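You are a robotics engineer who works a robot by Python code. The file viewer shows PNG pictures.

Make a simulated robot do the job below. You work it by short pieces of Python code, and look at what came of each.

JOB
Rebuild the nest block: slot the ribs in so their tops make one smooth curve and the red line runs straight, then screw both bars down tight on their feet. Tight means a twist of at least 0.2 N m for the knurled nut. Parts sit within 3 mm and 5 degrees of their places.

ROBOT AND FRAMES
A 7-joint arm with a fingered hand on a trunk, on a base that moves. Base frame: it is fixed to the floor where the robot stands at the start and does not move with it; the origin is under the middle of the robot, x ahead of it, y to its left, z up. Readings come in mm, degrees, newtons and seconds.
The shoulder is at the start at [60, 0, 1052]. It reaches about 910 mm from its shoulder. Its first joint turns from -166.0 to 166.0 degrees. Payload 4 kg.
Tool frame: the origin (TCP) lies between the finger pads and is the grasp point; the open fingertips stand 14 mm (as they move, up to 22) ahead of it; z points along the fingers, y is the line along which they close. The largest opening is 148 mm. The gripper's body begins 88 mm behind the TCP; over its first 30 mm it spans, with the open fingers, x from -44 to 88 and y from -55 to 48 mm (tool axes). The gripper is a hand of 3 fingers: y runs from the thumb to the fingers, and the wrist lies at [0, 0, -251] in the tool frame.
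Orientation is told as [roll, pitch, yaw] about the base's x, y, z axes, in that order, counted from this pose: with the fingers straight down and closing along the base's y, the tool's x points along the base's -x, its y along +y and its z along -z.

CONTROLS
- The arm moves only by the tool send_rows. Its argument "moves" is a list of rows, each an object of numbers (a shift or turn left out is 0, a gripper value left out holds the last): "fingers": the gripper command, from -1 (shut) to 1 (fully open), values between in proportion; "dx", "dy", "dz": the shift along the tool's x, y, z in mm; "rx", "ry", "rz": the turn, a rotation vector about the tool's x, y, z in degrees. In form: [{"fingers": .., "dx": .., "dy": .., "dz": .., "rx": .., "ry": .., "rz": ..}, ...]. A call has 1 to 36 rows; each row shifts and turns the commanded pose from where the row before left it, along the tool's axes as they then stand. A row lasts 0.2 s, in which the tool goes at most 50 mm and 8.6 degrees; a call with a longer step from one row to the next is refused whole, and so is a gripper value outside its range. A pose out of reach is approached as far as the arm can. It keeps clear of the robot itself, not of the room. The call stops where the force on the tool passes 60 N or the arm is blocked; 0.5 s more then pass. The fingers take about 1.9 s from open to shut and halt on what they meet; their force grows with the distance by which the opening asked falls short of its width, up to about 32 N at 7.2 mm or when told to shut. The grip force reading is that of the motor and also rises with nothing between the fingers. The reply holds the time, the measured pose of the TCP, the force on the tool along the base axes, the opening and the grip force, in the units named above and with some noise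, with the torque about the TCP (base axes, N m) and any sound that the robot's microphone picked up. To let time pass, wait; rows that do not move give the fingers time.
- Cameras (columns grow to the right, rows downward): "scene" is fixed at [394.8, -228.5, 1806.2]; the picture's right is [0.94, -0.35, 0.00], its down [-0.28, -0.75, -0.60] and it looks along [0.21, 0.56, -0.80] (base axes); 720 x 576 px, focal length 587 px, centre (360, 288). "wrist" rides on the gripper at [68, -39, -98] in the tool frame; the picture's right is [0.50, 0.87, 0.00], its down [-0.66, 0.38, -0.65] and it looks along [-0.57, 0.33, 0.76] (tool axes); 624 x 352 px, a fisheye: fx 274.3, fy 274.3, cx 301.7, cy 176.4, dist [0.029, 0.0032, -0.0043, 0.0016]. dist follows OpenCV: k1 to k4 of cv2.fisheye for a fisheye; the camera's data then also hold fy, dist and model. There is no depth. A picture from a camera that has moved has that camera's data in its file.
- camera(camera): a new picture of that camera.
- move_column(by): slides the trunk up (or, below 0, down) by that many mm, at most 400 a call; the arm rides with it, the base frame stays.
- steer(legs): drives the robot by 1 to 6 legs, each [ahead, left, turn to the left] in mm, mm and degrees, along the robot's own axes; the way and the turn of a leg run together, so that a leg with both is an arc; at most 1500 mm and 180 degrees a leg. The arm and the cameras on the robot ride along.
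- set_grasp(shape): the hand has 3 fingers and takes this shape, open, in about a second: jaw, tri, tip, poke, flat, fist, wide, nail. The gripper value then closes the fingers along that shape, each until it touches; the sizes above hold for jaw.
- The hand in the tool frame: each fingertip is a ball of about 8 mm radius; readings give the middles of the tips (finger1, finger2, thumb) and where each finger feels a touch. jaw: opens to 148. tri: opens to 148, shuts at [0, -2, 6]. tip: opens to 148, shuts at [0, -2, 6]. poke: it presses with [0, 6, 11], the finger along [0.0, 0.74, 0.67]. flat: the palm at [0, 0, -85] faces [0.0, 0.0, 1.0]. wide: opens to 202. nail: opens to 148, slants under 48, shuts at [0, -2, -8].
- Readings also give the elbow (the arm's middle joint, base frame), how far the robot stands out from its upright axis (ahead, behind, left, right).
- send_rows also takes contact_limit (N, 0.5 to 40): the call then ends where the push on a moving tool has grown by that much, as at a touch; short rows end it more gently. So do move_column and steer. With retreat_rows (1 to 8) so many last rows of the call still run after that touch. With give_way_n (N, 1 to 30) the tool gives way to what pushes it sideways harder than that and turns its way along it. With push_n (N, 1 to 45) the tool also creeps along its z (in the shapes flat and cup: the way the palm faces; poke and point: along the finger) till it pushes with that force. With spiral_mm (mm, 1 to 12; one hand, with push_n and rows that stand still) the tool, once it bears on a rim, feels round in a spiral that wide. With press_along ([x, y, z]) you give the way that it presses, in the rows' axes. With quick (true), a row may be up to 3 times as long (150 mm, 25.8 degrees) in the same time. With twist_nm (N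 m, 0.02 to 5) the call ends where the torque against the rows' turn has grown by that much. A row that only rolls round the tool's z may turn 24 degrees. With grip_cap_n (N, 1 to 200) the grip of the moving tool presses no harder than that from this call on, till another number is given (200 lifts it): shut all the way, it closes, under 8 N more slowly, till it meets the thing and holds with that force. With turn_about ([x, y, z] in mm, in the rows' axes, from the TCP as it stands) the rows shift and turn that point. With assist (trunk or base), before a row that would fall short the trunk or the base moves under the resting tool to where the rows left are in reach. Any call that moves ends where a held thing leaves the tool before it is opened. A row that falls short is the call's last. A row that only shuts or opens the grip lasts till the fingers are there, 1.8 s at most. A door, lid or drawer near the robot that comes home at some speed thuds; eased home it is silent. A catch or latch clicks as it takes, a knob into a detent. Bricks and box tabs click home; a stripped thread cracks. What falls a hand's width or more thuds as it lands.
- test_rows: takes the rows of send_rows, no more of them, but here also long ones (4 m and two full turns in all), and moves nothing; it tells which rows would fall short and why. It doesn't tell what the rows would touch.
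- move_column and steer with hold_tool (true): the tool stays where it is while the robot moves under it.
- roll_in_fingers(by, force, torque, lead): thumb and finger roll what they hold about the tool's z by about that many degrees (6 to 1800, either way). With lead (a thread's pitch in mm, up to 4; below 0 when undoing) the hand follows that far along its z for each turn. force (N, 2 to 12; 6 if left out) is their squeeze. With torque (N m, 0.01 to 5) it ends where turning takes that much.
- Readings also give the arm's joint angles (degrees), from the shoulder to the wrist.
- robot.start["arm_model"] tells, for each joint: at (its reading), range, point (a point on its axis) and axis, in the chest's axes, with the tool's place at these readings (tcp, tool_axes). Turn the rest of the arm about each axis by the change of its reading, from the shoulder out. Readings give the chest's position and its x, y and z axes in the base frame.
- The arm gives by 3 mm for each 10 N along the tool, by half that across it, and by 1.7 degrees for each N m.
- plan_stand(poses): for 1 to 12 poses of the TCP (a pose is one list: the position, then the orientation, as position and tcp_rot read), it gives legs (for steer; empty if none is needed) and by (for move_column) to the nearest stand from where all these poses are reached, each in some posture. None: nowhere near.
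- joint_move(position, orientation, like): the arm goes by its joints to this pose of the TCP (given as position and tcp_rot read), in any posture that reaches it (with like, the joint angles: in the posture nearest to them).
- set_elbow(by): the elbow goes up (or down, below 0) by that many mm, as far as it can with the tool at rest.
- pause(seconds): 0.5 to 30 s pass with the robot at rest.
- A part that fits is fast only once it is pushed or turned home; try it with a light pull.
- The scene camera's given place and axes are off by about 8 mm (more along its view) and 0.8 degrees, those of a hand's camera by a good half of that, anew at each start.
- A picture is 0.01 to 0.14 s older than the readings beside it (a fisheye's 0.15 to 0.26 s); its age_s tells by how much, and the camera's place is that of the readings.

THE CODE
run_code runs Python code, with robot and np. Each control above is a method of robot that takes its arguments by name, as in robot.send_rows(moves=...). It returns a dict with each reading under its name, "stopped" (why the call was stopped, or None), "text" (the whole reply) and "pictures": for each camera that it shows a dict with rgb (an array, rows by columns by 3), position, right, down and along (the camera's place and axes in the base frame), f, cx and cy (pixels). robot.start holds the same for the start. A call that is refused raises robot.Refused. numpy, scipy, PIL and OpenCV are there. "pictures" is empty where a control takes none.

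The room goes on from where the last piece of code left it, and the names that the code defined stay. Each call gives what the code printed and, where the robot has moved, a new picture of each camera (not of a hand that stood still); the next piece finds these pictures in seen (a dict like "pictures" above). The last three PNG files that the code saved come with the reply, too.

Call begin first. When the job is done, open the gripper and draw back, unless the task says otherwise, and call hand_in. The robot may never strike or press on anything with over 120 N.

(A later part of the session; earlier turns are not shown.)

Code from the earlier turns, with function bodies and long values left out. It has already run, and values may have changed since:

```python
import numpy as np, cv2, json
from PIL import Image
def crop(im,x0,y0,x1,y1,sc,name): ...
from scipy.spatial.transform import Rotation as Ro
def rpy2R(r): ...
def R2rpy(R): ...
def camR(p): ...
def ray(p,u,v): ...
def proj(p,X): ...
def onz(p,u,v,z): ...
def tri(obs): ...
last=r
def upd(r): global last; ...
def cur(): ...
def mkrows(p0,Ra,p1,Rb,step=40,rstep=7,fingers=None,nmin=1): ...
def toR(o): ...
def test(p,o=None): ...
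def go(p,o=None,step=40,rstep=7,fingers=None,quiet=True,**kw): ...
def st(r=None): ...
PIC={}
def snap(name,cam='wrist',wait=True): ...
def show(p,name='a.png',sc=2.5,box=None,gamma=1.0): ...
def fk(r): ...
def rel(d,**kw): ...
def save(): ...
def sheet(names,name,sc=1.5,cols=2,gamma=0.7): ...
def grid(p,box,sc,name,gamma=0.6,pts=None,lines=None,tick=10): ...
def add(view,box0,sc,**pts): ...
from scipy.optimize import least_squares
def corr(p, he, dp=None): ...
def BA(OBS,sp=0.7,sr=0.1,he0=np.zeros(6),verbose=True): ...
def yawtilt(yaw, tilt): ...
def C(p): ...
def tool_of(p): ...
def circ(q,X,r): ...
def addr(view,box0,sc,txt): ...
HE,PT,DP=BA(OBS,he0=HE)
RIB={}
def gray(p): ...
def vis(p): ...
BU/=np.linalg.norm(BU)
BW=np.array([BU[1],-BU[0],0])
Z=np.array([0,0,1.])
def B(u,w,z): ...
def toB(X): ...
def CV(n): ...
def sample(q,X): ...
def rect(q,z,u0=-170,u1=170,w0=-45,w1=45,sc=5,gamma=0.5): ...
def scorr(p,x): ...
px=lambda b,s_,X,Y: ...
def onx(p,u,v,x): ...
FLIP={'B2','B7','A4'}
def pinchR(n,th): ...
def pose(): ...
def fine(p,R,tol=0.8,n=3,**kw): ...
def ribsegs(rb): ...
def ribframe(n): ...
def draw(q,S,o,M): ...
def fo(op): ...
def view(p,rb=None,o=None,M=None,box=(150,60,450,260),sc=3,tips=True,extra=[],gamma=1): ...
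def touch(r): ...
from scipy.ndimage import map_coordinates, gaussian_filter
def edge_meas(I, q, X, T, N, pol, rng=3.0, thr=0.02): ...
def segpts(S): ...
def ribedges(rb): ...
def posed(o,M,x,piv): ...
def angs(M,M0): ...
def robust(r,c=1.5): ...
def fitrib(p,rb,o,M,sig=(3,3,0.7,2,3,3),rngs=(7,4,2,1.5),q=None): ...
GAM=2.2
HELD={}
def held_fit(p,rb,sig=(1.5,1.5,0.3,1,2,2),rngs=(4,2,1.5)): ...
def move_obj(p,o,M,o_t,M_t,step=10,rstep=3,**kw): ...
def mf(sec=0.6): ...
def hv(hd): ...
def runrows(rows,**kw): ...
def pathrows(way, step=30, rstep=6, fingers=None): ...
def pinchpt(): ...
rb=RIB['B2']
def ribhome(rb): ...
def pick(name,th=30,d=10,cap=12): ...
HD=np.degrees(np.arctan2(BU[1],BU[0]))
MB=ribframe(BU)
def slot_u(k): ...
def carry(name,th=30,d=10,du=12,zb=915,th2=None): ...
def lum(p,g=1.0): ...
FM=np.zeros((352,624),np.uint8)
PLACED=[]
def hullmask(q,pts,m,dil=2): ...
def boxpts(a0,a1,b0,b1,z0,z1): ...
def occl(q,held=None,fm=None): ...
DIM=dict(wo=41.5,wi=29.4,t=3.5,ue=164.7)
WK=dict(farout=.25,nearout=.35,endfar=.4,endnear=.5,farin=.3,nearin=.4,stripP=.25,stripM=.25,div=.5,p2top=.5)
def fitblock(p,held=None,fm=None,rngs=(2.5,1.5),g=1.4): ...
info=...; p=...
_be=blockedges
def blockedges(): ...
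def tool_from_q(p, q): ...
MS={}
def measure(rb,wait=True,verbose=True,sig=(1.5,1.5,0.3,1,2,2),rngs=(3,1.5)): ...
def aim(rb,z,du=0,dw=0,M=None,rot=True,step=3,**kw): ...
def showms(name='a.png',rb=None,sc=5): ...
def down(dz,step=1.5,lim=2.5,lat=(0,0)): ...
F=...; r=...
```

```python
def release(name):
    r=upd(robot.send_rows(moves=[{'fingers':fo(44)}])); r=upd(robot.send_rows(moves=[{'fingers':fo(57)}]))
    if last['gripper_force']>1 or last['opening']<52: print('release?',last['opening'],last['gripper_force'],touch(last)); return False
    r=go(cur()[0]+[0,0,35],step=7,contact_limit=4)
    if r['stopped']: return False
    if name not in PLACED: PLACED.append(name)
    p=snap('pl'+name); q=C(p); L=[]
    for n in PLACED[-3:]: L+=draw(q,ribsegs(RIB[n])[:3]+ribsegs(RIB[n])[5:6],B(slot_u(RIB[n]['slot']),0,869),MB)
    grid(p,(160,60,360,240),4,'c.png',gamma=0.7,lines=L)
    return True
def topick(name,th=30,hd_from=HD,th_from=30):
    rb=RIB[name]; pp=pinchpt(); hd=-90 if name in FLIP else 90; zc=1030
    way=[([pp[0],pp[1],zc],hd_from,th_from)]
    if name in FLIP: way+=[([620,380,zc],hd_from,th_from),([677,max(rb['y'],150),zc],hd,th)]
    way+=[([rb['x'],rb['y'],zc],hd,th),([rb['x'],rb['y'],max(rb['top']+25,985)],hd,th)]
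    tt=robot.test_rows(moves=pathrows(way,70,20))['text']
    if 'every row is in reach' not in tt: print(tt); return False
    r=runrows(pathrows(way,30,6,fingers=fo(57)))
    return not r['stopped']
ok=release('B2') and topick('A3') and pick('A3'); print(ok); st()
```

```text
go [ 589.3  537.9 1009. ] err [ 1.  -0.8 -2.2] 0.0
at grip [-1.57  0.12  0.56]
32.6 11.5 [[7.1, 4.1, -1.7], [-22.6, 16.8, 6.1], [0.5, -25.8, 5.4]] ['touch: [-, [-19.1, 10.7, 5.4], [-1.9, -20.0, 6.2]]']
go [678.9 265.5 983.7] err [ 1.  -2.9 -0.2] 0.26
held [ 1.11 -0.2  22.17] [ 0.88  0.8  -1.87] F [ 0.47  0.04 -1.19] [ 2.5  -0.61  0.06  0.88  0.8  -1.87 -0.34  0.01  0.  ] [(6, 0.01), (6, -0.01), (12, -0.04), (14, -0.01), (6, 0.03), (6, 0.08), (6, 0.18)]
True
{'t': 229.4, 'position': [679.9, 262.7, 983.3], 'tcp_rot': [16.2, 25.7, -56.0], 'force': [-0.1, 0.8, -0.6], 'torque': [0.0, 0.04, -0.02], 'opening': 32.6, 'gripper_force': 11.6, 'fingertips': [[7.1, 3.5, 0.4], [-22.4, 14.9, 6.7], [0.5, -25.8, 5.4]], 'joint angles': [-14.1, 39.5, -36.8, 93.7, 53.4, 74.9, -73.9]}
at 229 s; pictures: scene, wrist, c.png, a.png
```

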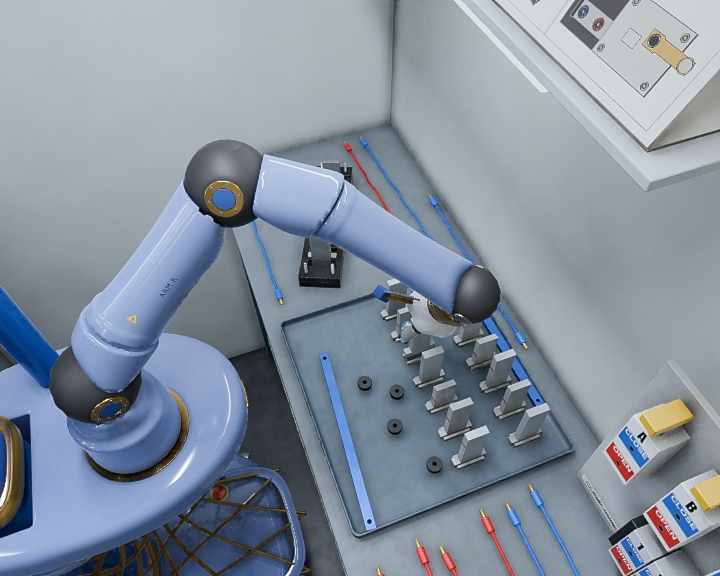

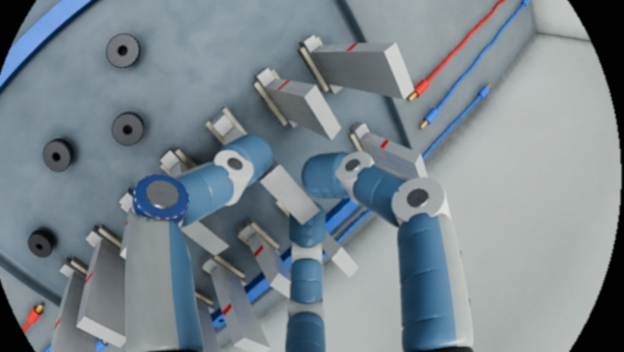

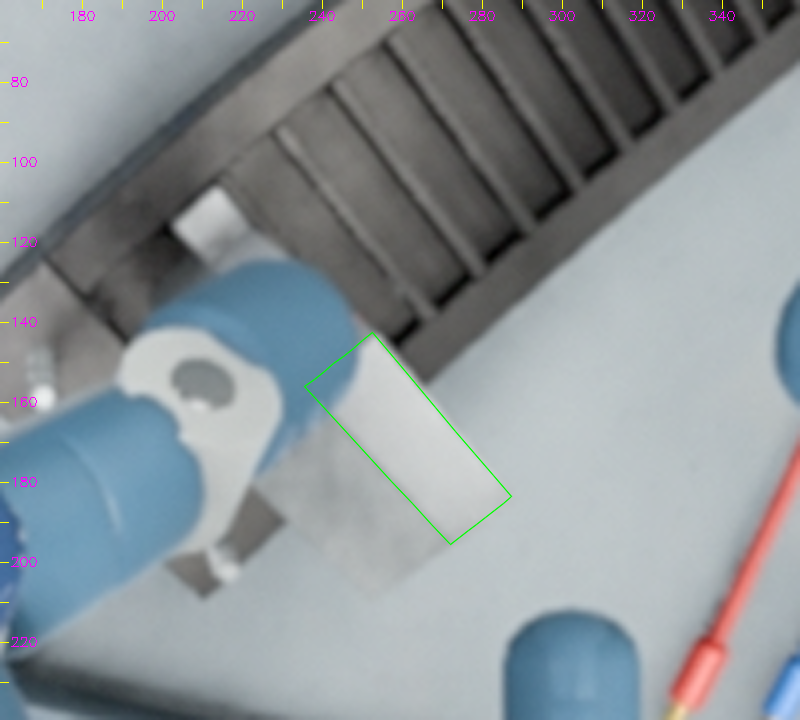

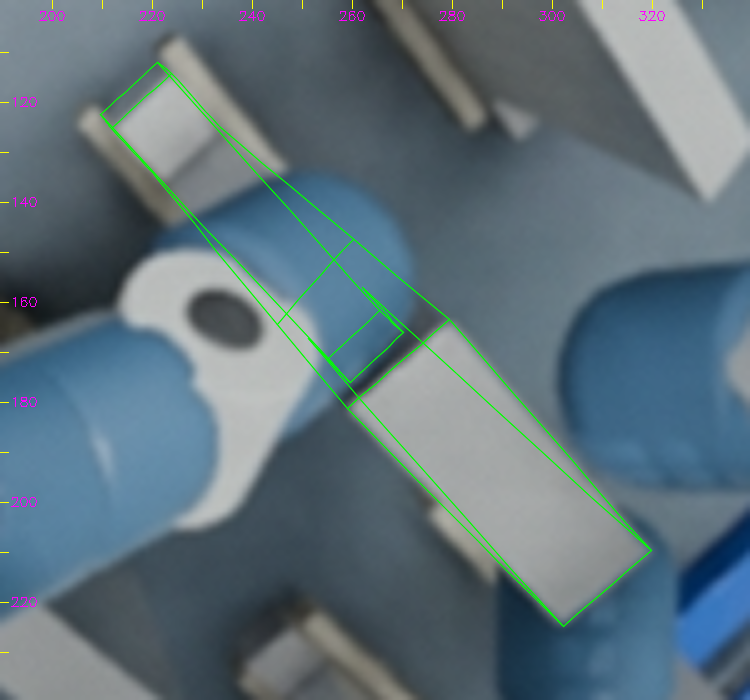

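```python
def refit_high(rb):
    p=snap('hi'); t,Rt=tool_of(p)
    o2,M2,info=fitrib(p,rb,t+Rt@HELD['o'],Rt@HELD['M'],sig=(2,2,0.3,2,4,3),rngs=(6,3,1.5))
    HELD.update(o=Rt.T@(o2-t),M=Rt.T@M2); MS.update(p=p,q=C(p),t=t,Rt=Rt,o=o2,M=M2)
    print('  high',toB(o2)-[slot_u(rb['slot']),0,0],angs(M2,MB),[r[0] for r in info['res']],last['gripper_force'])
    return min(r[0] for r in info['res'][4:])>=3 and np.abs(angs(M2,MB)).max()<5
def seat(rb,tries=4,du0=0.0):
    for k in range(tries):
        for it in range(8):
            e,a=MS['e'],MS['a']
            good=abs(e[0]-du0)<0.35 and abs(e[1])<0.4 and abs(a[2])<0.5 and abs(a[0])<0.8 and abs(a[1])<0.8
            if good and e[2]<881: break
            z=e[2]-1.3 if e[2]>880 else e[2]+1.5
            z=min(z,882)
            r=aim(rb,z,du0,rot=bool(abs(a[2])>0.45 or max(abs(a[0]),abs(a[1]))>0.7),contact_limit=2.5)
            if r['stopped']: print('  touch while aiming')
            measure(rb)
        r=down(MS['e'][2]-874.5); F=mf(); e,a=measure(rb,wait=False); print('  down1',bool(r['stopped']),F)
        if e[2]<875.9:
            for j in range(3):
                r=down(max(MS['e'][2]-867.5,1.5),lim=3); F=mf(); e,a=measure(rb,wait=False); print('  down2',bool(r['stopped']),F)
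                if e[2]<870.3 and F[2]>-0.5: return True
            return False
        print('  on the rim, lifting'); aim(rb,880.5,du0,rot=False); measure(rb)
    return False
def insert(name,du=8,du1=1.0):
    rb=RIB[name]
    if not refit_high(rb): showms('a.png',rb); print('fit doubtful'); return False
    r=aim(rb,905,du,step=12,contact_limit=3)
    if r['stopped']: print(r['stopped']); return False
    measure(rb); r=aim(rb,884.5,du1,step=5,contact_limit=3)
    if r['stopped']: print(r['stopped']); return False
    measure(rb); ok=seat(rb); showms('a.png',rb,4); return ok
ok=carry('A3',du=20) and insert('A3'); print(ok)
```

```text
high [ 23.49  -2.01 996.6 ] [ 0.44  0.15 -0.83] [6, 6, 9, 14, 6, 6, 6] 12.0
  e [  5.97  -0.15 903.13] ang [-0.16  0.26 -0.05] cam [-0.57 -0.59  0.47] n [6, 6, 6, 12, 6, 6, 6]
  e [  0.01  -0.97 884.56] ang [-0.16  0.37  0.16] cam [-0.86  0.54 -0.28] n [6, 6, 6, 11, 6, 6, 6]
  e [ -0.32   0.3  881.41] ang [-0.17  0.56  0.54] cam [-0.23 -0.54  0.06] n [6, 6, 8, 10, 6, 6, 6]
  e [ -0.09   1.23 880.98] ang [ 0.27  0.05 -0.02] cam [-1.51 -1.01 -0.17] n [6, 6, 9, 11, 6, 6, 6]
  e [  0.22  -0.25 878.93] ang [0.32 0.15 0.17] cam [-1.51  0.27 -0.39] n [6, 6, 10, 10, 6, 6, 6]
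  e [ -0.17  -0.09 874.3 ] ang [ 0.38 -0.11 -0.03] cam [-0.69  0.32  0.1 ] n [6, 6, 9, 10, 6, 6, 6]
  down1 False [-0.41  0.04 -1.04]
  e [ -0.36  -0.55 869.14] ang [0.08 0.01 0.39] cam [0.   0.36 0.04] n [6, 6, 12, 9, 6, 6, 6]
  down2 True [-0.25 -0.03  0.48]
True
at 248 s; pictures: scene, wrist, a.png
```

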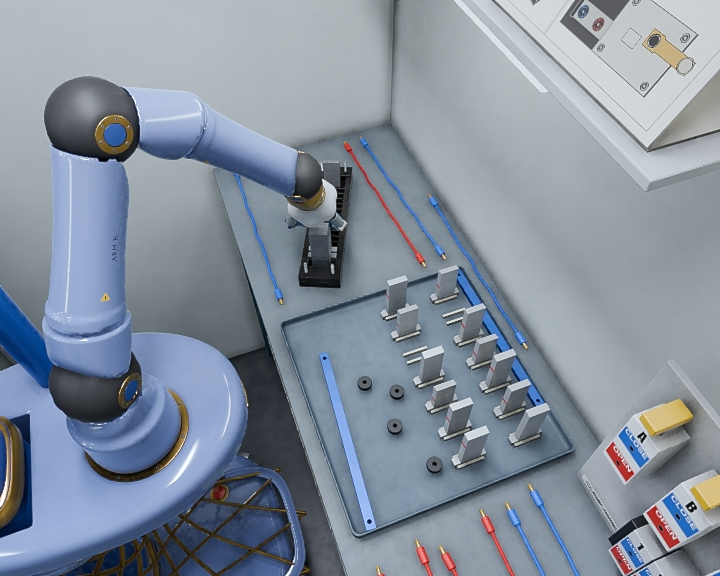

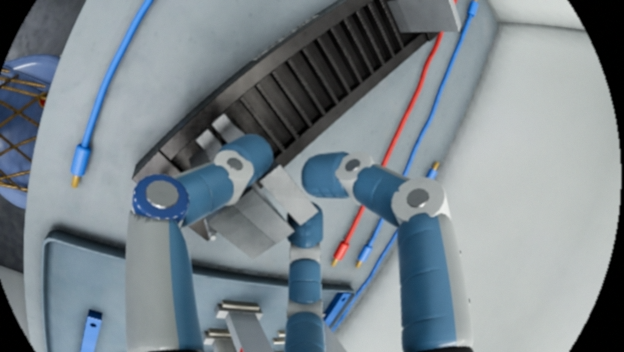

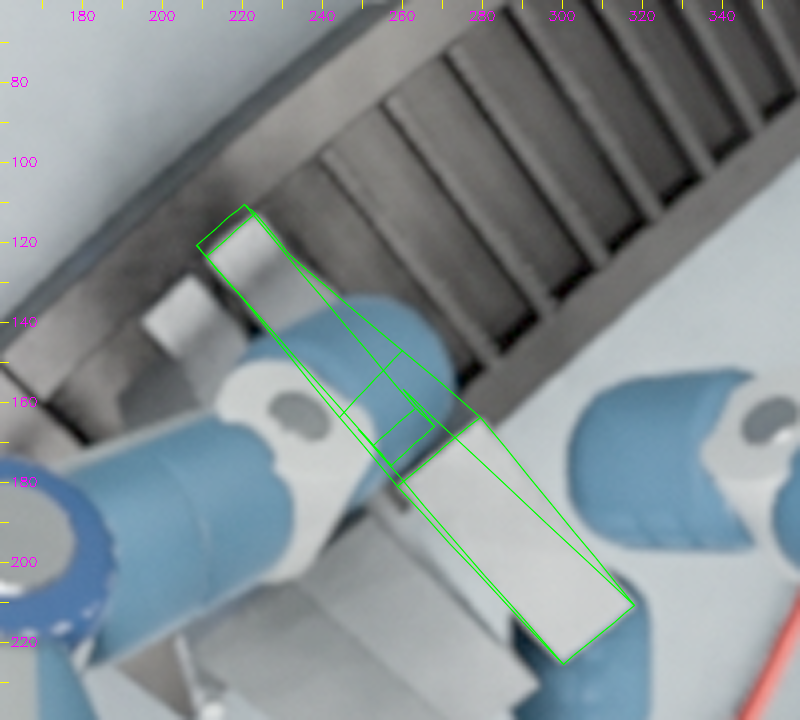

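```python
ok=release('A3') and topick('A7') and pick('A7'); print(ok); st()
if ok: ok=carry('A7',du=20) and insert('A7'); print(ok)
```

```text
go [ 595.7  552.5 1011. ] err [-1.3  1.1 -2. ] 0.2
at grip [-1.4   0.09 -1.22]
33.5 11.9 [[6.9, 3.8, -0.3], [-23.3, 16.0, 6.6], [-0.2, -24.0, 5.6]] ['touch: [-, [-21.1, 10.5, 5.9], [-2.0, -20.6, 6.0]]']
go [676.9  55.6 982.5] err [0.2 2.8 0.9] 0.2
held [ 1.85  2.44 22.74] [ 0.45  0.27 -1.27] F [-0.18  0.1  -1.36] [ 1.57 -0.23 -0.05  0.45  0.27 -1.27 -0.22  0.1   0.  ] [(6, -0.06), (6, 0.0), (12, 0.02), (14, -0.0), (6, -0.01), (6, -0.01), (0, None)]
True
{'t': 267.9, 'position': [677.2, 58.3, 983.3], 'tcp_rot': [16.0, 25.9, -56.2], 'force': [-0.6, 0.0, -1.2], 'torque': [0.0, 0.05, -0.05], 'opening': 33.0, 'gripper_force': 12.0, 'fingertips': [[6.9, 3.8, -0.3], [-23.0, 15.2, 6.2], [0.7, -24.4, 5.9]], 'joint angles': [12.5, 52.2, -36.3, 69.9, 49.2, 91.2, -83.8]}
  high [ 21.76  -0.35 993.29] [-2.01  0.43  1.08] [6, 6, 8, 13, 6, 6, 6] 11.7
  e [  6.74   0.59 904.66] ang [-0.41 -0.21 -1.4 ] cam [-0.37  0.36 -0.7 ] n [6, 6, 7, 11, 6, 6, 6]
  e [  1.67  -1.64 884.97] ang [-0.11 -0.34 -0.53] cam [-0.3  -0.31  0.12] n [6, 6, 6, 9, 4, 6, 6]
  e [ -1.19   0.71 881.85] ang [ 0.03  0.21 -0.36] cam [-0.35 -1.    0.73] n [6, 6, 9, 9, 2, 6, 6]
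  e [ -0.23  -1.13 880.35] ang [-0.18  0.23  0.48] cam [-0.71 -0.65  0.16] n [6, 6, 6, 13, 2, 6, 6]
  e [ -0.73  -1.1  879.85] ang [-0.28  0.08 -0.21] cam [-0.93  0.37 -0.41] n [6, 6, 7, 10, 3, 6, 6]
  e [ -0.37  -0.09 881.21] ang [-0.31  0.07 -0.19] cam [ 0.06  0.82 -0.9 ] n [6, 6, 6, 12, 4, 6, 6]
  e [  0.16   1.1  880.07] ang [-0.25  0.24  0.29] cam [ 0.05  0.19 -0.99] n [6, 6, 6, 9, 2, 6, 6]
  e [  0.47  -0.28 878.84] ang [-0.24  0.28 -0.19] cam [-0.91 -0.59  0.07] n [6, 6, 6, 11, 2, 6, 6]
  e [ -0.05  -0.09 880.22] ang [-0.15  0.24  0.08] cam [-0.81 -0.33 -0.05] n [6, 6, 6, 10, 2, 6, 6]
  e [  0.12   0.42 878.77] ang [0.06 0.37 0.28] cam [-0.65 -0.25  0.12] n [6, 6, 6, 9, 0, 6, 6]
  down1 True [-0.36  0.22 -1.21]
  on the rim, lifting
  e [  0.5    0.34 880.39] ang [0.14 0.24 0.01] cam [ 0.53 -0.07 -0.24] n [6, 6, 6, 11, 3, 6, 6]
  e [ -0.18  -0.68 879.7 ] ang [0.08 0.23 0.22] cam [-0.34  0.58 -0.6 ] n [6, 6, 6, 9, 1, 6, 6]
  e [  0.19   0.45 880.84] ang [0.03 0.28 0.25] cam [-0.47 -0.87 -0.01] n [6, 6, 6, 9, 2, 6, 6]
  e [ -0.5   -0.91 879.44] ang [0.08 0.31 0.22] cam [ 0.83  1.09 -0.93] n [6, 6, 6, 11, 1, 6, 6]
  e [  0.12   0.74 880.93] ang [0.31 0.37 0.26] cam [-0.06 -0.14 -0.55] n [6, 6, 6, 9, 0, 6, 6]
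  e [  0.29   0.47 879.07] ang [ 0.16  0.34 -0.02] cam [-0.48  0.18  0.  ] n [6, 6, 6, 12, 2, 6, 6]
  e [ -0.04  -0.62 880.4 ] ang [ 0.11  0.05 -0.15] cam [-0.35 -0.41  0.2 ] n [6, 6, 6, 10, 3, 6, 6]
  e [  0.15   0.89 878.89] ang [0.32 0.31 0.07] cam [-0.6  -0.23 -0.44] n [6, 6, 6, 9, 0, 6, 6]
  e [  0.4   -1.49 880.18] ang [ 0.07  0.14 -0.01] cam [ 0.11 -1.62 -0.  ] n [6, 6, 6, 10, 2, 6, 6]
  e [ -0.49  -0.28 878.44] ang [ 0.44 -0.09 -0.24] cam [-0.45  0.55  0.07] n [6, 6, 8, 13, 0, 6, 6]
  down1 True [ 0.08 -0.01 -0.83]
  on the rim, lifting
  e [  0.01   0.34 879.93] ang [0.45 0.17 0.17] cam [-1.21 -0.34  0.  ] n [6, 6, 6, 11, 2, 6, 6]
  e [  0.09   1.06 878.1 ] ang [ 0.81 -0.3  -0.3 ] cam [-0.54  0.61 -0.04] n [6, 6, 7, 14, 0, 6, 6]
  down1 True [-0.33 -0.08  0.1 ]
  on the rim, lifting
  e [ -0.24   0.18 880.7 ] ang [1.04 0.13 0.09] cam [0.31 0.14 0.2 ] n [6, 6, 6, 11, 0, 6, 6]
  e [  0.29   2.84 879.11] ang [1.37 0.32 0.07] cam [-1.08 -0.2   0.25] n [6, 6, 6, 13, 6, 6, 5]
  e [  0.26   0.62 880.69] ang [ 0.34 -0.55 -0.11] cam [-1.6  -0.33 -0.08] n [6, 6, 6, 9, 6, 6, 6]
  e [  0.68  -0.52 879.34] ang [ 0.17 -0.4   0.26] cam [-1.28 -0.66  0.08] n [6, 6, 6, 11, 6, 6, 6]
  e [ -0.62  -2.19 881.08] ang [-1.39 -0.37  0.23] cam [ 0.03  0.29 -0.35] n [6, 6, 8, 10, 6, 6, 6]
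  e [ -0.5   -0.07 880.03] ang [-0.1   0.18  0.75] cam [0.36 0.55 0.33] n [6, 6, 6, 11, 6, 6, 6]
  e [  0.35   0.15 878.37] ang [ 0.03  0.01 -0.33] cam [-0.69 -0.85  0.16] n [6, 6, 6, 10, 6, 6, 5]
  e [  0.1   -0.58 874.87] ang [ 0.67 -0.   -0.35] cam [-0.06  0.65  0.18] n [6, 6, 6, 10, 6, 6, 6]
  down1 False [-0.28 -0.4  -1.73]
  e [  0.22  -0.56 869.33] ang [ 0.09  0.15 -0.72] cam [ 0.13 -0.95  0.04] n [6, 6, 6, 10, 6, 6, 6]
  down2 True [-0.3   0.43 -1.07]
  e [  0.27  -0.64 869.4 ] ang [ 0.21 -0.29 -0.94] cam [ 0.05  0.38 -0.33] n [6, 6, 6, 8, 6, 6, 6]
  down2 True [ 0.32 -0.14  0.14]
True
at 319 s; pictures: scene, wrist, c.png, a.png
```

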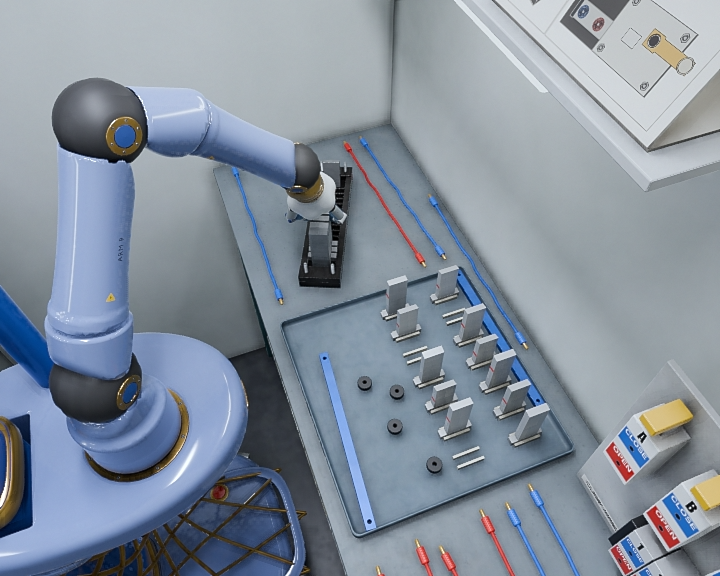

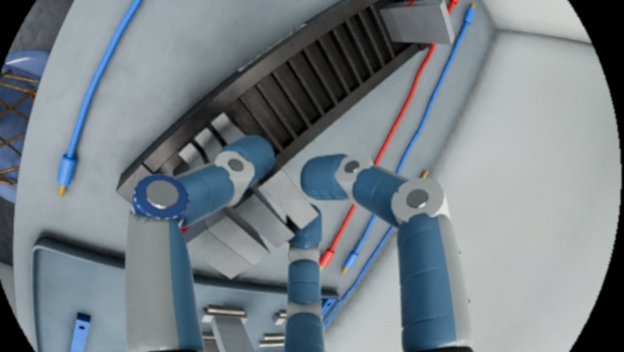

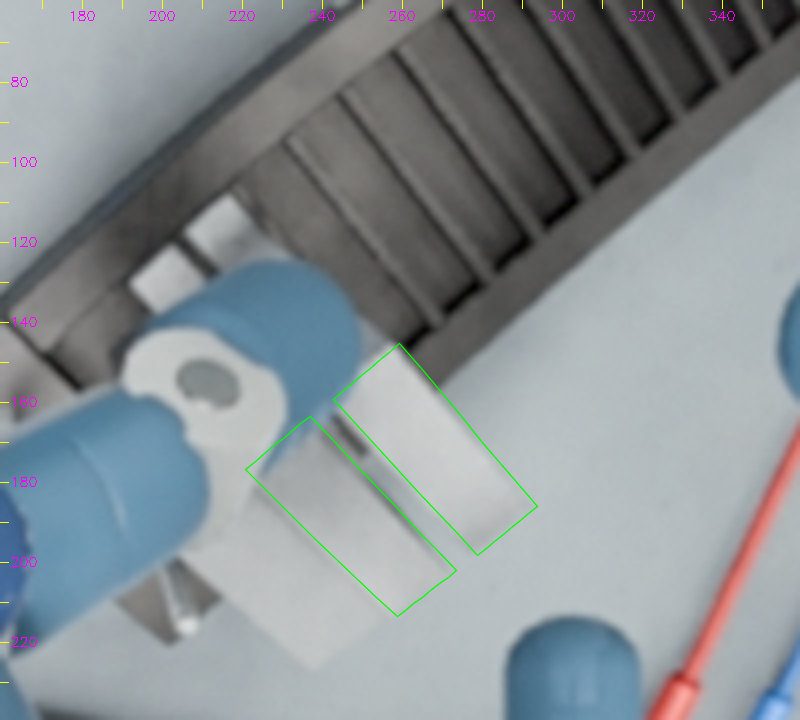

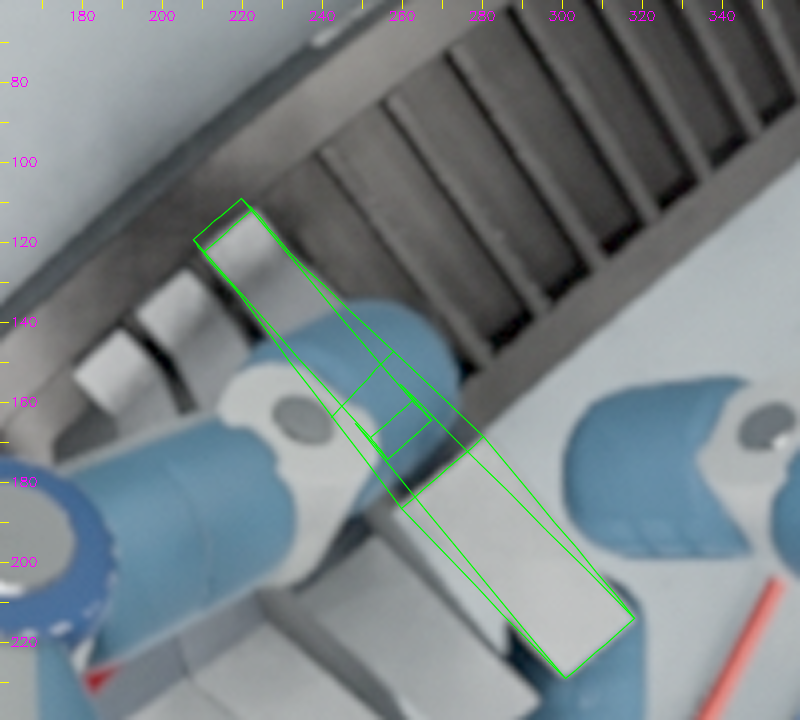

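```python
rb=RIB['A7']
c1=grid(MS['p'],(190,95,340,245),6,None,gamma=1,pts=MS['ri']['pts']); print(MS['ri']['x'],MS['ri']['res'])
p=PIC['hi']; c2=grid(p,(190,95,340,245),6,None,gamma=1)
Image.fromarray(np.hstack([c1,c2])).save('a.png')
print(last['fingertips'],touch(last))
```

```text
[ 0.09  0.28 -0.01  0.14 -0.51 -0.24 -0.3   0.05  0.  ] [(6, 0.0), (6, 0.01), (6, 0.02), (8, 0.05), (6, -0.01), (6, -0.06), (6, -0.01)]
[[6.9, 3.8, -0.3], [-23.9, 15.2, 6.3], [0.1, -24.5, 4.8]] ['mean force: [0.32, -0.14, 0.14]', 'touch: [-, [-22.0, 10.1, 6.1], [-3.6, -19.6, 6.3]]']
at 319 s; pictures: a.png
```

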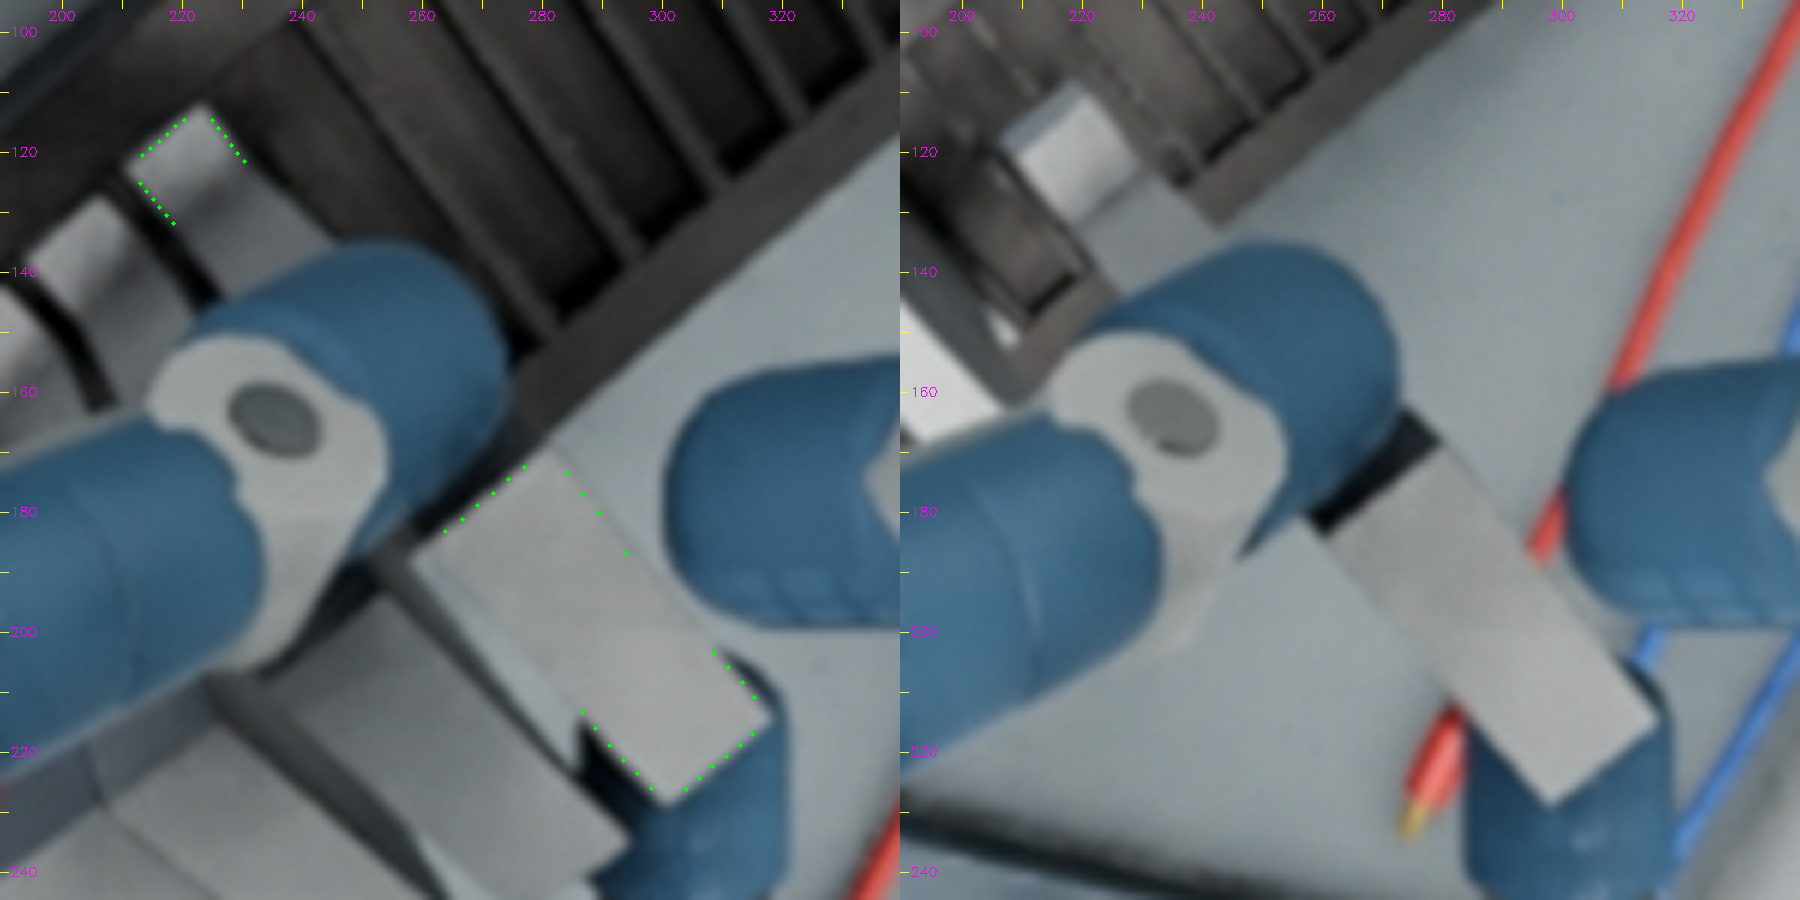

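```python
def footsearch(p,q,rb,o,M,rng=4.0):
    I=lum(p,1.0); piv=np.array([0,0,rb['h']-10]); L=rb['h']-22
    A_,B_=np.meshgrid(np.arange(-8-rng,8+rng+.01,.25),np.arange(-31.5-rng,-15.5+rng+.01,.25))
    X=o+np.stack([A_,B_,np.full(A_.shape,12.)],-1).reshape(-1,3)@M.T; uv=proj(q,X)
    J=map_coordinates(I,[uv[:,1],uv[:,0]],order=1).reshape(A_.shape).astype(np.float32)
    a_,b_=np.meshgrid(np.arange(-8,8.01,.25),np.arange(-31.5,-15.49,.25))
    ins=(np.abs(a_)<6)&(b_>-29)&(b_<-18); T=np.where(ins,1/ins.sum(),-1/(~ins).sum()).astype(np.float32)
    sc=cv2.matchTemplate(J,T,cv2.TM_CCORR); i,j=np.unravel_index(np.argmax(sc),sc.shape)
    da,db=j*.25-rng,i*.25-rng
    return posed(o,M,np.array([0,0,0,np.degrees(db/L),-np.degrees(da/L),0]),piv)+(da,db)
def fitrib(p,rb,o,M,sig=(3,3,0.7,2,3,3),rngs=(7,4,2,1.5),q=None,fs=3.0):
    q=q or C(p); I=lum(p,GAM); im=(p['rgb']/255.)**GAM; I2=I+2.5*gaussian_filter(im[...,0]-im[...,2],0.5)
    X,T,N,P,G=ribedges(rb); piv=np.array([0,0,rb['h']-10]); x=np.zeros(9); sig=np.r_[sig,0.5,0.5,0.5]
    def pts(x):
        o2,M2=posed(o,M,x,piv); Xb=X+N*(x[7]*(G<2))[:,None]
        return o2+Xb@M2.T,o2,M2
    for it,rng in enumerate(list(rngs)+[1.5]):
        Xw,o2,M2=pts(x); Xs=Xw.copy()
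        if it<len(rngs):
            o3,M3,da,db=footsearch(p,q,rb,o2,M2,fs); Xs[G>=4]=(o2+(X+[da,db,0])@M2.T)[G>=4]
        m,n,ok,stg=edge_meas(I,q,Xs,T@M2.T,N@M2.T,P,rng=rng)
        mf_,nf,okf,_=edge_meas(I,q,Xs,T@M2.T,N@M2.T,P,rng=1.5); m[G>=4],ok[G>=4]=mf_[G>=4],okf[G>=4]
        m2,n2,ok2,_=edge_meas(I2,q,Xs,T@M2.T,N@M2.T,P,rng=rng,thr=0.025); sel=((G==2)|(G==3))&(stg<0.06); m[sel],ok[sel]=m2[sel],ok2[sel]
        sg=np.where(sel,0.45,0.25)*(3 if it==0 else 1)
        f=lambda x:np.r_[robust((np.sum((proj(q,pts(x)[0])-m)*n,1)+x[6]*~sel)/sg)[ok]*0.6,x/sig]
        x=least_squares(f,x).x
    Xw,o2,M2=pts(x); res=np.sum((proj(q,Xw)-m)*n,1)+x[6]
    info=dict(x=x,res=[(int(np.sum(ok&(G==j))),round(float(np.median(res[ok&(G==j)])),2) if np.any(ok&(G==j)) else None) for j in range(G.max()+1)],pts=m[ok])
    return o2,M2,info
p=PIC['hi']; t,Rt=tool_of(p); o1,M1=posed(t+Rt@HELD['o'],Rt@HELD['M'],np.array([0,0,0,-2,1,0]),np.array([0,0,96]))
o2,M2,info=fitrib(p,rb,o1,M1,sig=(2,2,0.3,2,4,3),rngs=(6,3,1.5),fs=5); print(angs(M2,MB),info['res'])
grid(p,(190,95,340,245),5,'b.png',gamma=1,pts=info['pts'])
def aim(rb,z,du=0,dw=0,M=None,rot=True,step=3,gain=1.0,**kw):
    t,Rt,o,Mm=MS['t'],MS['Rt'],MS['o'],MS['M']; dR=((MB if M is None else M)@Mm.T) if rot else np.eye(3)
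    dR=Ro.from_rotvec(Ro.from_matrix(dR).as_rotvec()*max(gain,0.8)).as_matrix()
    tg=B(slot_u(rb['slot'])+du,dw,z); tg[:2]=o[:2]+gain*(tg[:2]-o[:2])
    return upd(robot.send_rows(moves=mkrows(t,Rt,tg+dR@(t-o),dR@Rt,step=step,rstep=2),**kw))
def refit_high(rb):
    p=snap('hi'); t,Rt=tool_of(p)
    o2,M2,info=fitrib(p,rb,t+Rt@HELD['o'],Rt@HELD['M'],sig=(2,2,0.3,2,4,3),rngs=(6,3,1.5),fs=5)
    HELD.update(o=Rt.T@(o2-t),M=Rt.T@M2); MS.update(p=p,q=C(p),t=t,Rt=Rt,o=o2,M=M2)
    print('  high',toB(o2)-[slot_u(rb['slot']),0,0],angs(M2,MB),[r[0] for r in info['res']],last['gripper_force'])
    return min(r[0] for r in info['res'][4:])>=3 and np.abs(angs(M2,MB)).max()<5
def seat(rb,tries=3,du0=0.0):
    for k in range(tries):
        for it in range(7):
            e,a=MS['e'],MS['a']
            if min(r[0] for r in MS['ri']['res'][4:])<3: print('  foot not found'); return False
            good=abs(e[0]-du0)<0.42 and abs(e[1])<0.5 and abs(a[2])<0.55 and abs(a[0])<0.8 and abs(a[1])<0.8
            if good and e[2]<882: break
            z=e[2]-1.3 if e[2]>880.6 else e[2]+1.3
            z=min(z,882.5)
            r=aim(rb,z,du0,rot=bool(abs(a[2])>0.5 or max(abs(a[0]),abs(a[1]))>0.7),gain=0.65,contact_limit=2.5)
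            if r['stopped']: print('  touch while aiming')
            measure(rb)
        r=down(MS['e'][2]-874.5); F=mf(); e,a=measure(rb,wait=False); print('  down1',bool(r['stopped']),F)
        if e[2]<876.2:
            for j in range(3):
                r=down(max(MS['e'][2]-867.5,1.5),lim=3); F=mf(); e,a=measure(rb,wait=False); print('  down2',bool(r['stopped']),F)
                if e[2]<870.3 and F[2]>-0.6: return True
            return False
        print('  on the rim, lifting'); aim(rb,881,du0,rot=False,gain=0.6); measure(rb)
    return False
ok=release('A7') and topick('B5',th=20) and pick('B5',th=20); print(ok); st()
```

```text
[-2.18  0.53  1.37] [(6, -0.02), (6, 0.02), (11, 0.16), (12, 0.06), (1, 0.03), (6, -0.11), (6, -0.07)]
at grip [0.24 0.47 0.35]
36.0 12.0 [[6.9, 4.0, -1.4], [-21.6, 14.7, 4.7], [0.0, -26.1, 5.8]] ['touch: [-, [-18.8, 9.8, 5.2], [-2.1, -22.7, 4.9]]']
held [-0.77  0.99 22.21] [ 0.11  1.02 -2.67] F [-0.06 -0.33 -1.34] [ 3.5  -0.15 -0.47  0.11  1.02 -2.67 -0.08 -0.02  0.  ] [(6, -0.02), (6, 0.02), (14, 0.07), (14, 0.15), (6, 0.06), (6, -0.41), (6, -0.19)]
True
{'t': 338.5, 'position': [782.8, 162.9, 982.3], 'tcp_rot': [10.6, 17.4, -58.2], 'force': [0.5, -0.2, -2.3], 'torque': [0.01, -0.02, 0.0], 'opening': 36.1, 'gripper_force': 12.4, 'fingertips': [[6.9, 4.0, -1.4], [-21.6, 13.6, 5.7], [0.2, -27.6, 5.1]], 'joint angles': [2.9, 56.7, -28.7, 53.5, 42.7, 84.5, -60.4]}
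at 338 s; pictures: scene, wrist, b.png, c.png, a.png
```

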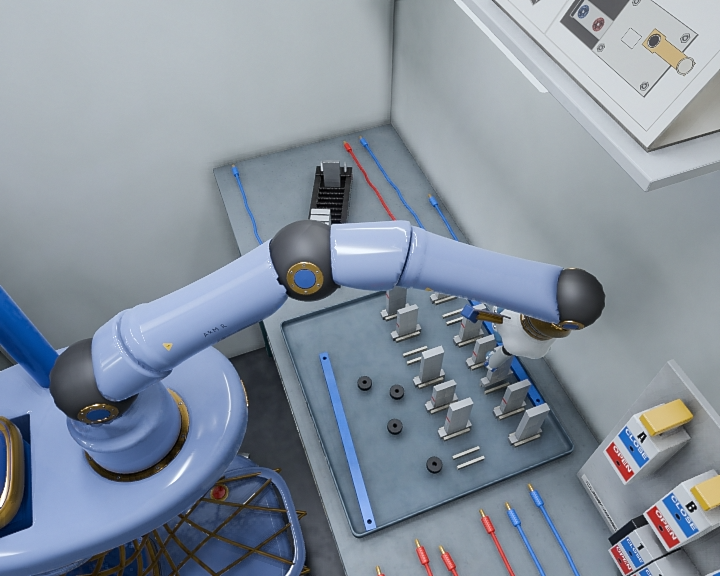

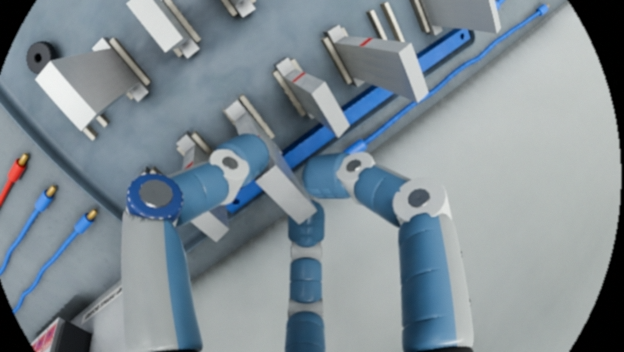

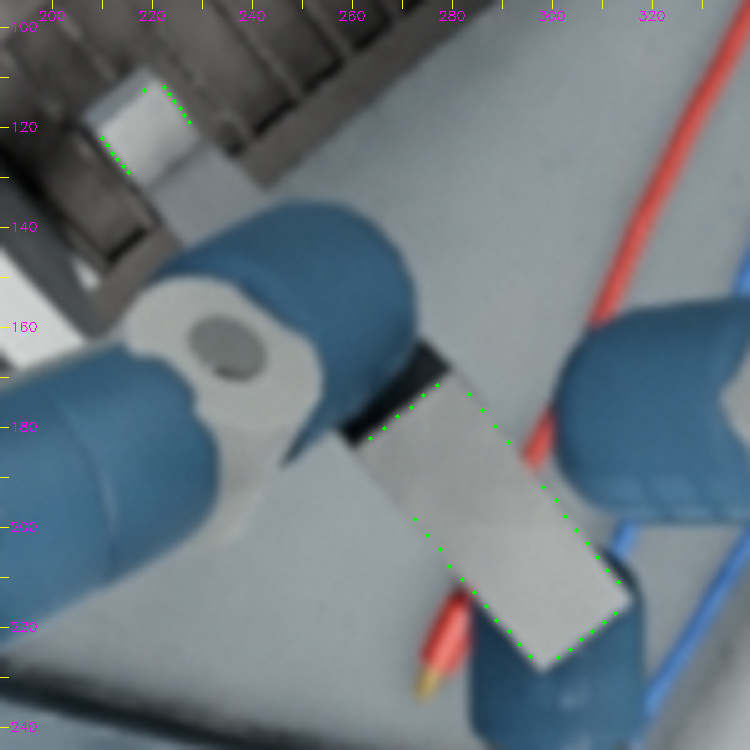

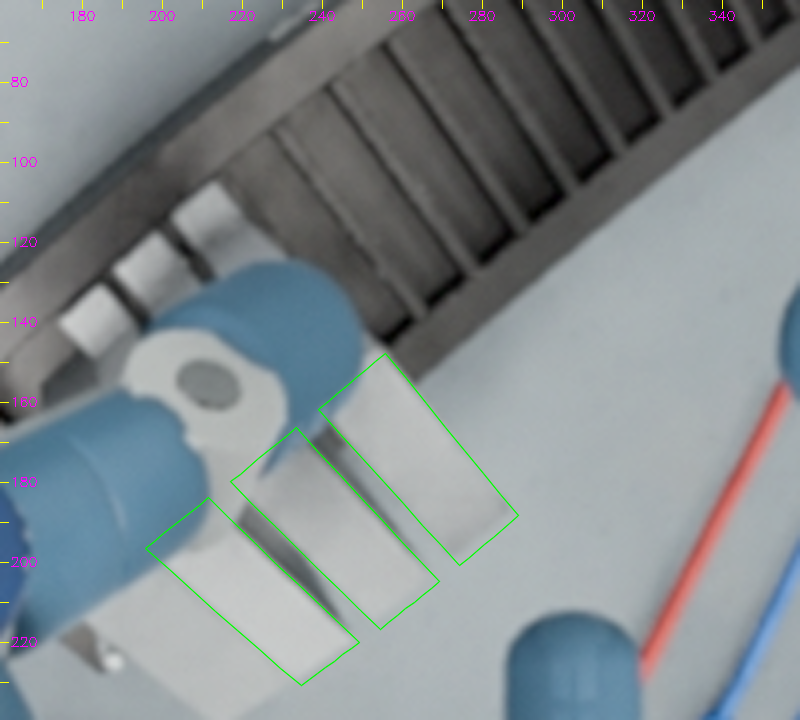

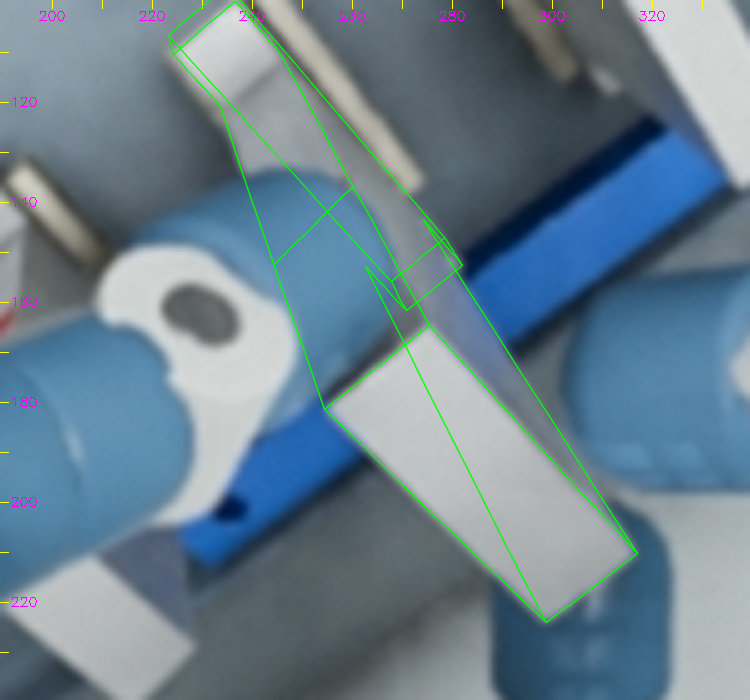

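```python
from scipy.special import ndtr
GAM=1.6
def endfit(p,q,o,M):
    I=lum(p,1.3); bs=np.arange(-35.5,-23.4,0.2); A_,B_=np.meshgrid(np.linspace(-3.5,3.5,9),bs)
    uv=proj(q,o+np.stack([A_,B_,np.full(A_.shape,12.)],-1).reshape(-1,3)@M.T)
    pr=map_coordinates(I,[uv[:,1],uv[:,0]],order=3).reshape(A_.shape).mean(1)
    cam=M.T@(q['position']-o); zb=float(np.clip(877.5-o[2],0,12)) if abs(toB(o)[1])<5 else 0.
    dl=(12-zb)*(-29-cam[1])/(cam[2]-zb); mmpp=np.linalg.norm(cam-[0,-29,12])/274; best=None
    for b0 in np.arange(-31,-27,0.05):
        for sg in(0.8,1.0,1.2):
            A=np.c_[np.ones(len(bs)),ndtr((bs-b0+dl)/(sg*mmpp)),ndtr((bs-b0)/(sg*mmpp)),np.maximum(bs-b0,0)]
            c=np.linalg.lstsq(A,pr,rcond=None)[0]; e=np.mean((A@c-pr)**2)+0.02*min(c[1],0)**2+0.5*c[3]**2*0.1+0.05*min(c[2]-0.06,0)**2
            if best is None or e<best[0]: best=(e,b0,sg,c)
    return best
def fitrib(p,rb,o,M,sig=(3,3,0.7,2,3,3),rngs=(7,4,2,1.5),q=None,fs=3.0):
    q=q or C(p); I=lum(p,GAM); im=(p['rgb']/255.)**GAM; I2=I+2.5*gaussian_filter(im[...,0]-im[...,2],0.5)
    X,T,N,P,G=ribedges(rb); piv=np.array([0,0,rb['h']-10]); x=np.zeros(9); sig=np.r_[sig,0.5,0.5,0.5]
    def pts(x):
        o2,M2=posed(o,M,x,piv); Xb=X+N*(x[7]*(G<2))[:,None]
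        return o2+Xb@M2.T,o2,M2
    for it,rng in enumerate(list(rngs)+[1.5]):
        Xw,o2,M2=pts(x); Xs=Xw.copy(); sh=np.zeros(3)
        if it<len(rngs):
            o3,M3,da,db=footsearch(p,q,rb,o2,M2,fs); sh=np.array([da,db,0]); Xs[G>=4]=(o2+(X+sh)@M2.T)[G>=4]
        m,n,ok,stg=edge_meas(I,q,Xs,T@M2.T,N@M2.T,P,rng=rng)
        mf_,nf,okf,_=edge_meas(I,q,Xs,T@M2.T,N@M2.T,P,rng=1.5); m[G>=4],ok[G>=4]=mf_[G>=4],okf[G>=4]
        m2,n2,ok2,_=edge_meas(I2,q,Xs,T@M2.T,N@M2.T,P,rng=rng,thr=0.025); sel=((G==2)|(G==3))&(stg<0.06); m[sel],ok[sel]=m2[sel],ok2[sel]
        ef=endfit(p,q,o2+M2@sh,M2); m[G==4]=proj(q,o2+(X[G==4]+sh+[0,ef[1]+29,0])@M2.T); ok[G==4]=-30.9<ef[1]<-27.1
        nb=~sel&(G!=4); sg=np.where(sel,0.45,0.25)*(3 if it==0 else 1)
        f=lambda x:np.r_[robust((np.sum((proj(q,pts(x)[0])-m)*n,1)+x[6]*nb)/sg)[ok]*0.6,x/sig]
        x=least_squares(f,x).x
    Xw,o2,M2=pts(x); res=np.sum((proj(q,Xw)-m)*n,1)+x[6]*nb
    info=dict(x=x,ef=ef,res=[(int(np.sum(ok&(G==j))),round(float(np.median(res[ok&(G==j)])),2) if np.any(ok&(G==j)) else None) for j in range(G.max()+1)],pts=m[ok])
    return o2,M2,info
p=PIC['hi']; o2,M2,info=fitrib(p,RIB['A7'],o1,M1,sig=(2,2,0.3,2,4,3),rngs=(6,3,1.5),fs=5); print(angs(M2,MB),info['res'],info['ef'],info['x'][6:])
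grid(p,(190,95,340,245),5,'b.png',gamma=1,pts=info['pts'])
ok=carry('B5',th=20,du=20) and insert('B5'); print(ok, MS['ri']['ef'])
```

```text
[-1.92  0.56  1.37] [(6, 0.01), (6, 0.04), (11, 0.24), (12, 0.24), (6, 0.01), (6, -0.03), (6, -0.06)] (np.float64(1.2635781021860099e-05), np.float64(-28.94999999999997), 0.8, array([ 0.16,  0.2 ,  0.25, -0.01])) [-0.11 -0.16  0.  ]
  high [ 21.82   1.59 993.21] [ 0.18  1.08 -1.68] [6, 6, 6, 10, 6, 6, 6] 12.3
  e [  4.61  -2.68 903.34] ang [-0.09  1.04  0.64] cam [-0.23  0.65  0.84] n [6, 6, 8, 9, 6, 6, 6]
  e [  0.26  -0.85 884.15] ang [-0.3   0.26  0.61] cam [ 0.   -0.87 -0.27] n [6, 6, 12, 11, 6, 6, 6]
  e [ -0.64   0.28 882.11] ang [0.2  0.17 0.16] cam [-0.81 -0.45 -0.59] n [6, 6, 14, 10, 6, 6, 6]
  e [  0.61   0.22 881.4 ] ang [0.29 0.21 0.14] cam [-0.32  0.8  -0.72] n [6, 6, 11, 11, 6, 6, 6]
  e [ -0.6    0.27 880.53] ang [0.21 0.33 0.08] cam [-1.17 -0.26 -1.01] n [6, 6, 13, 11, 6, 6, 6]
  e [ -0.13   0.57 882.4 ] ang [0.36 0.17 0.01] cam [-0.65  0.98  0.08] n [6, 6, 12, 11, 6, 6, 6]
  e [ -0.29  -0.29 880.81] ang [ 0.28 -0.06 -0.01] cam [-0.22 -0.38 -0.25] n [6, 6, 13, 11, 6, 6, 6]
  e [ -0.03   0.03 873.81] ang [-0.06  0.61 -0.04] cam [ 1.28  0.2  -0.83] n [6, 6, 11, 12, 6, 6, 6]
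  down1 False [-0.04  0.15 -0.94]
  e [  0.15   0.42 869.43] ang [ 0.26  0.63 -1.48] cam [-1.01  0.75  0.18] n [6, 6, 11, 14, 6, 6, 6]
  down2 True [ 0.05 -0.02 -0.88]
  e [  0.01   0.46 869.15] ang [ 0.16  1.1  -0.85] cam [-0.94  0.81  0.12] n [6, 6, 10, 11, 6, 6, 6]
  down2 True [ 0.   -0.21  0.54]
True (np.float64(0.0008064644441216639), np.float64(-28.99999999999997), 0.8, array([ 0.15, -0.05,  0.5 , -0.03]))
at 363 s; pictures: scene, wrist, b.png, a.png
```

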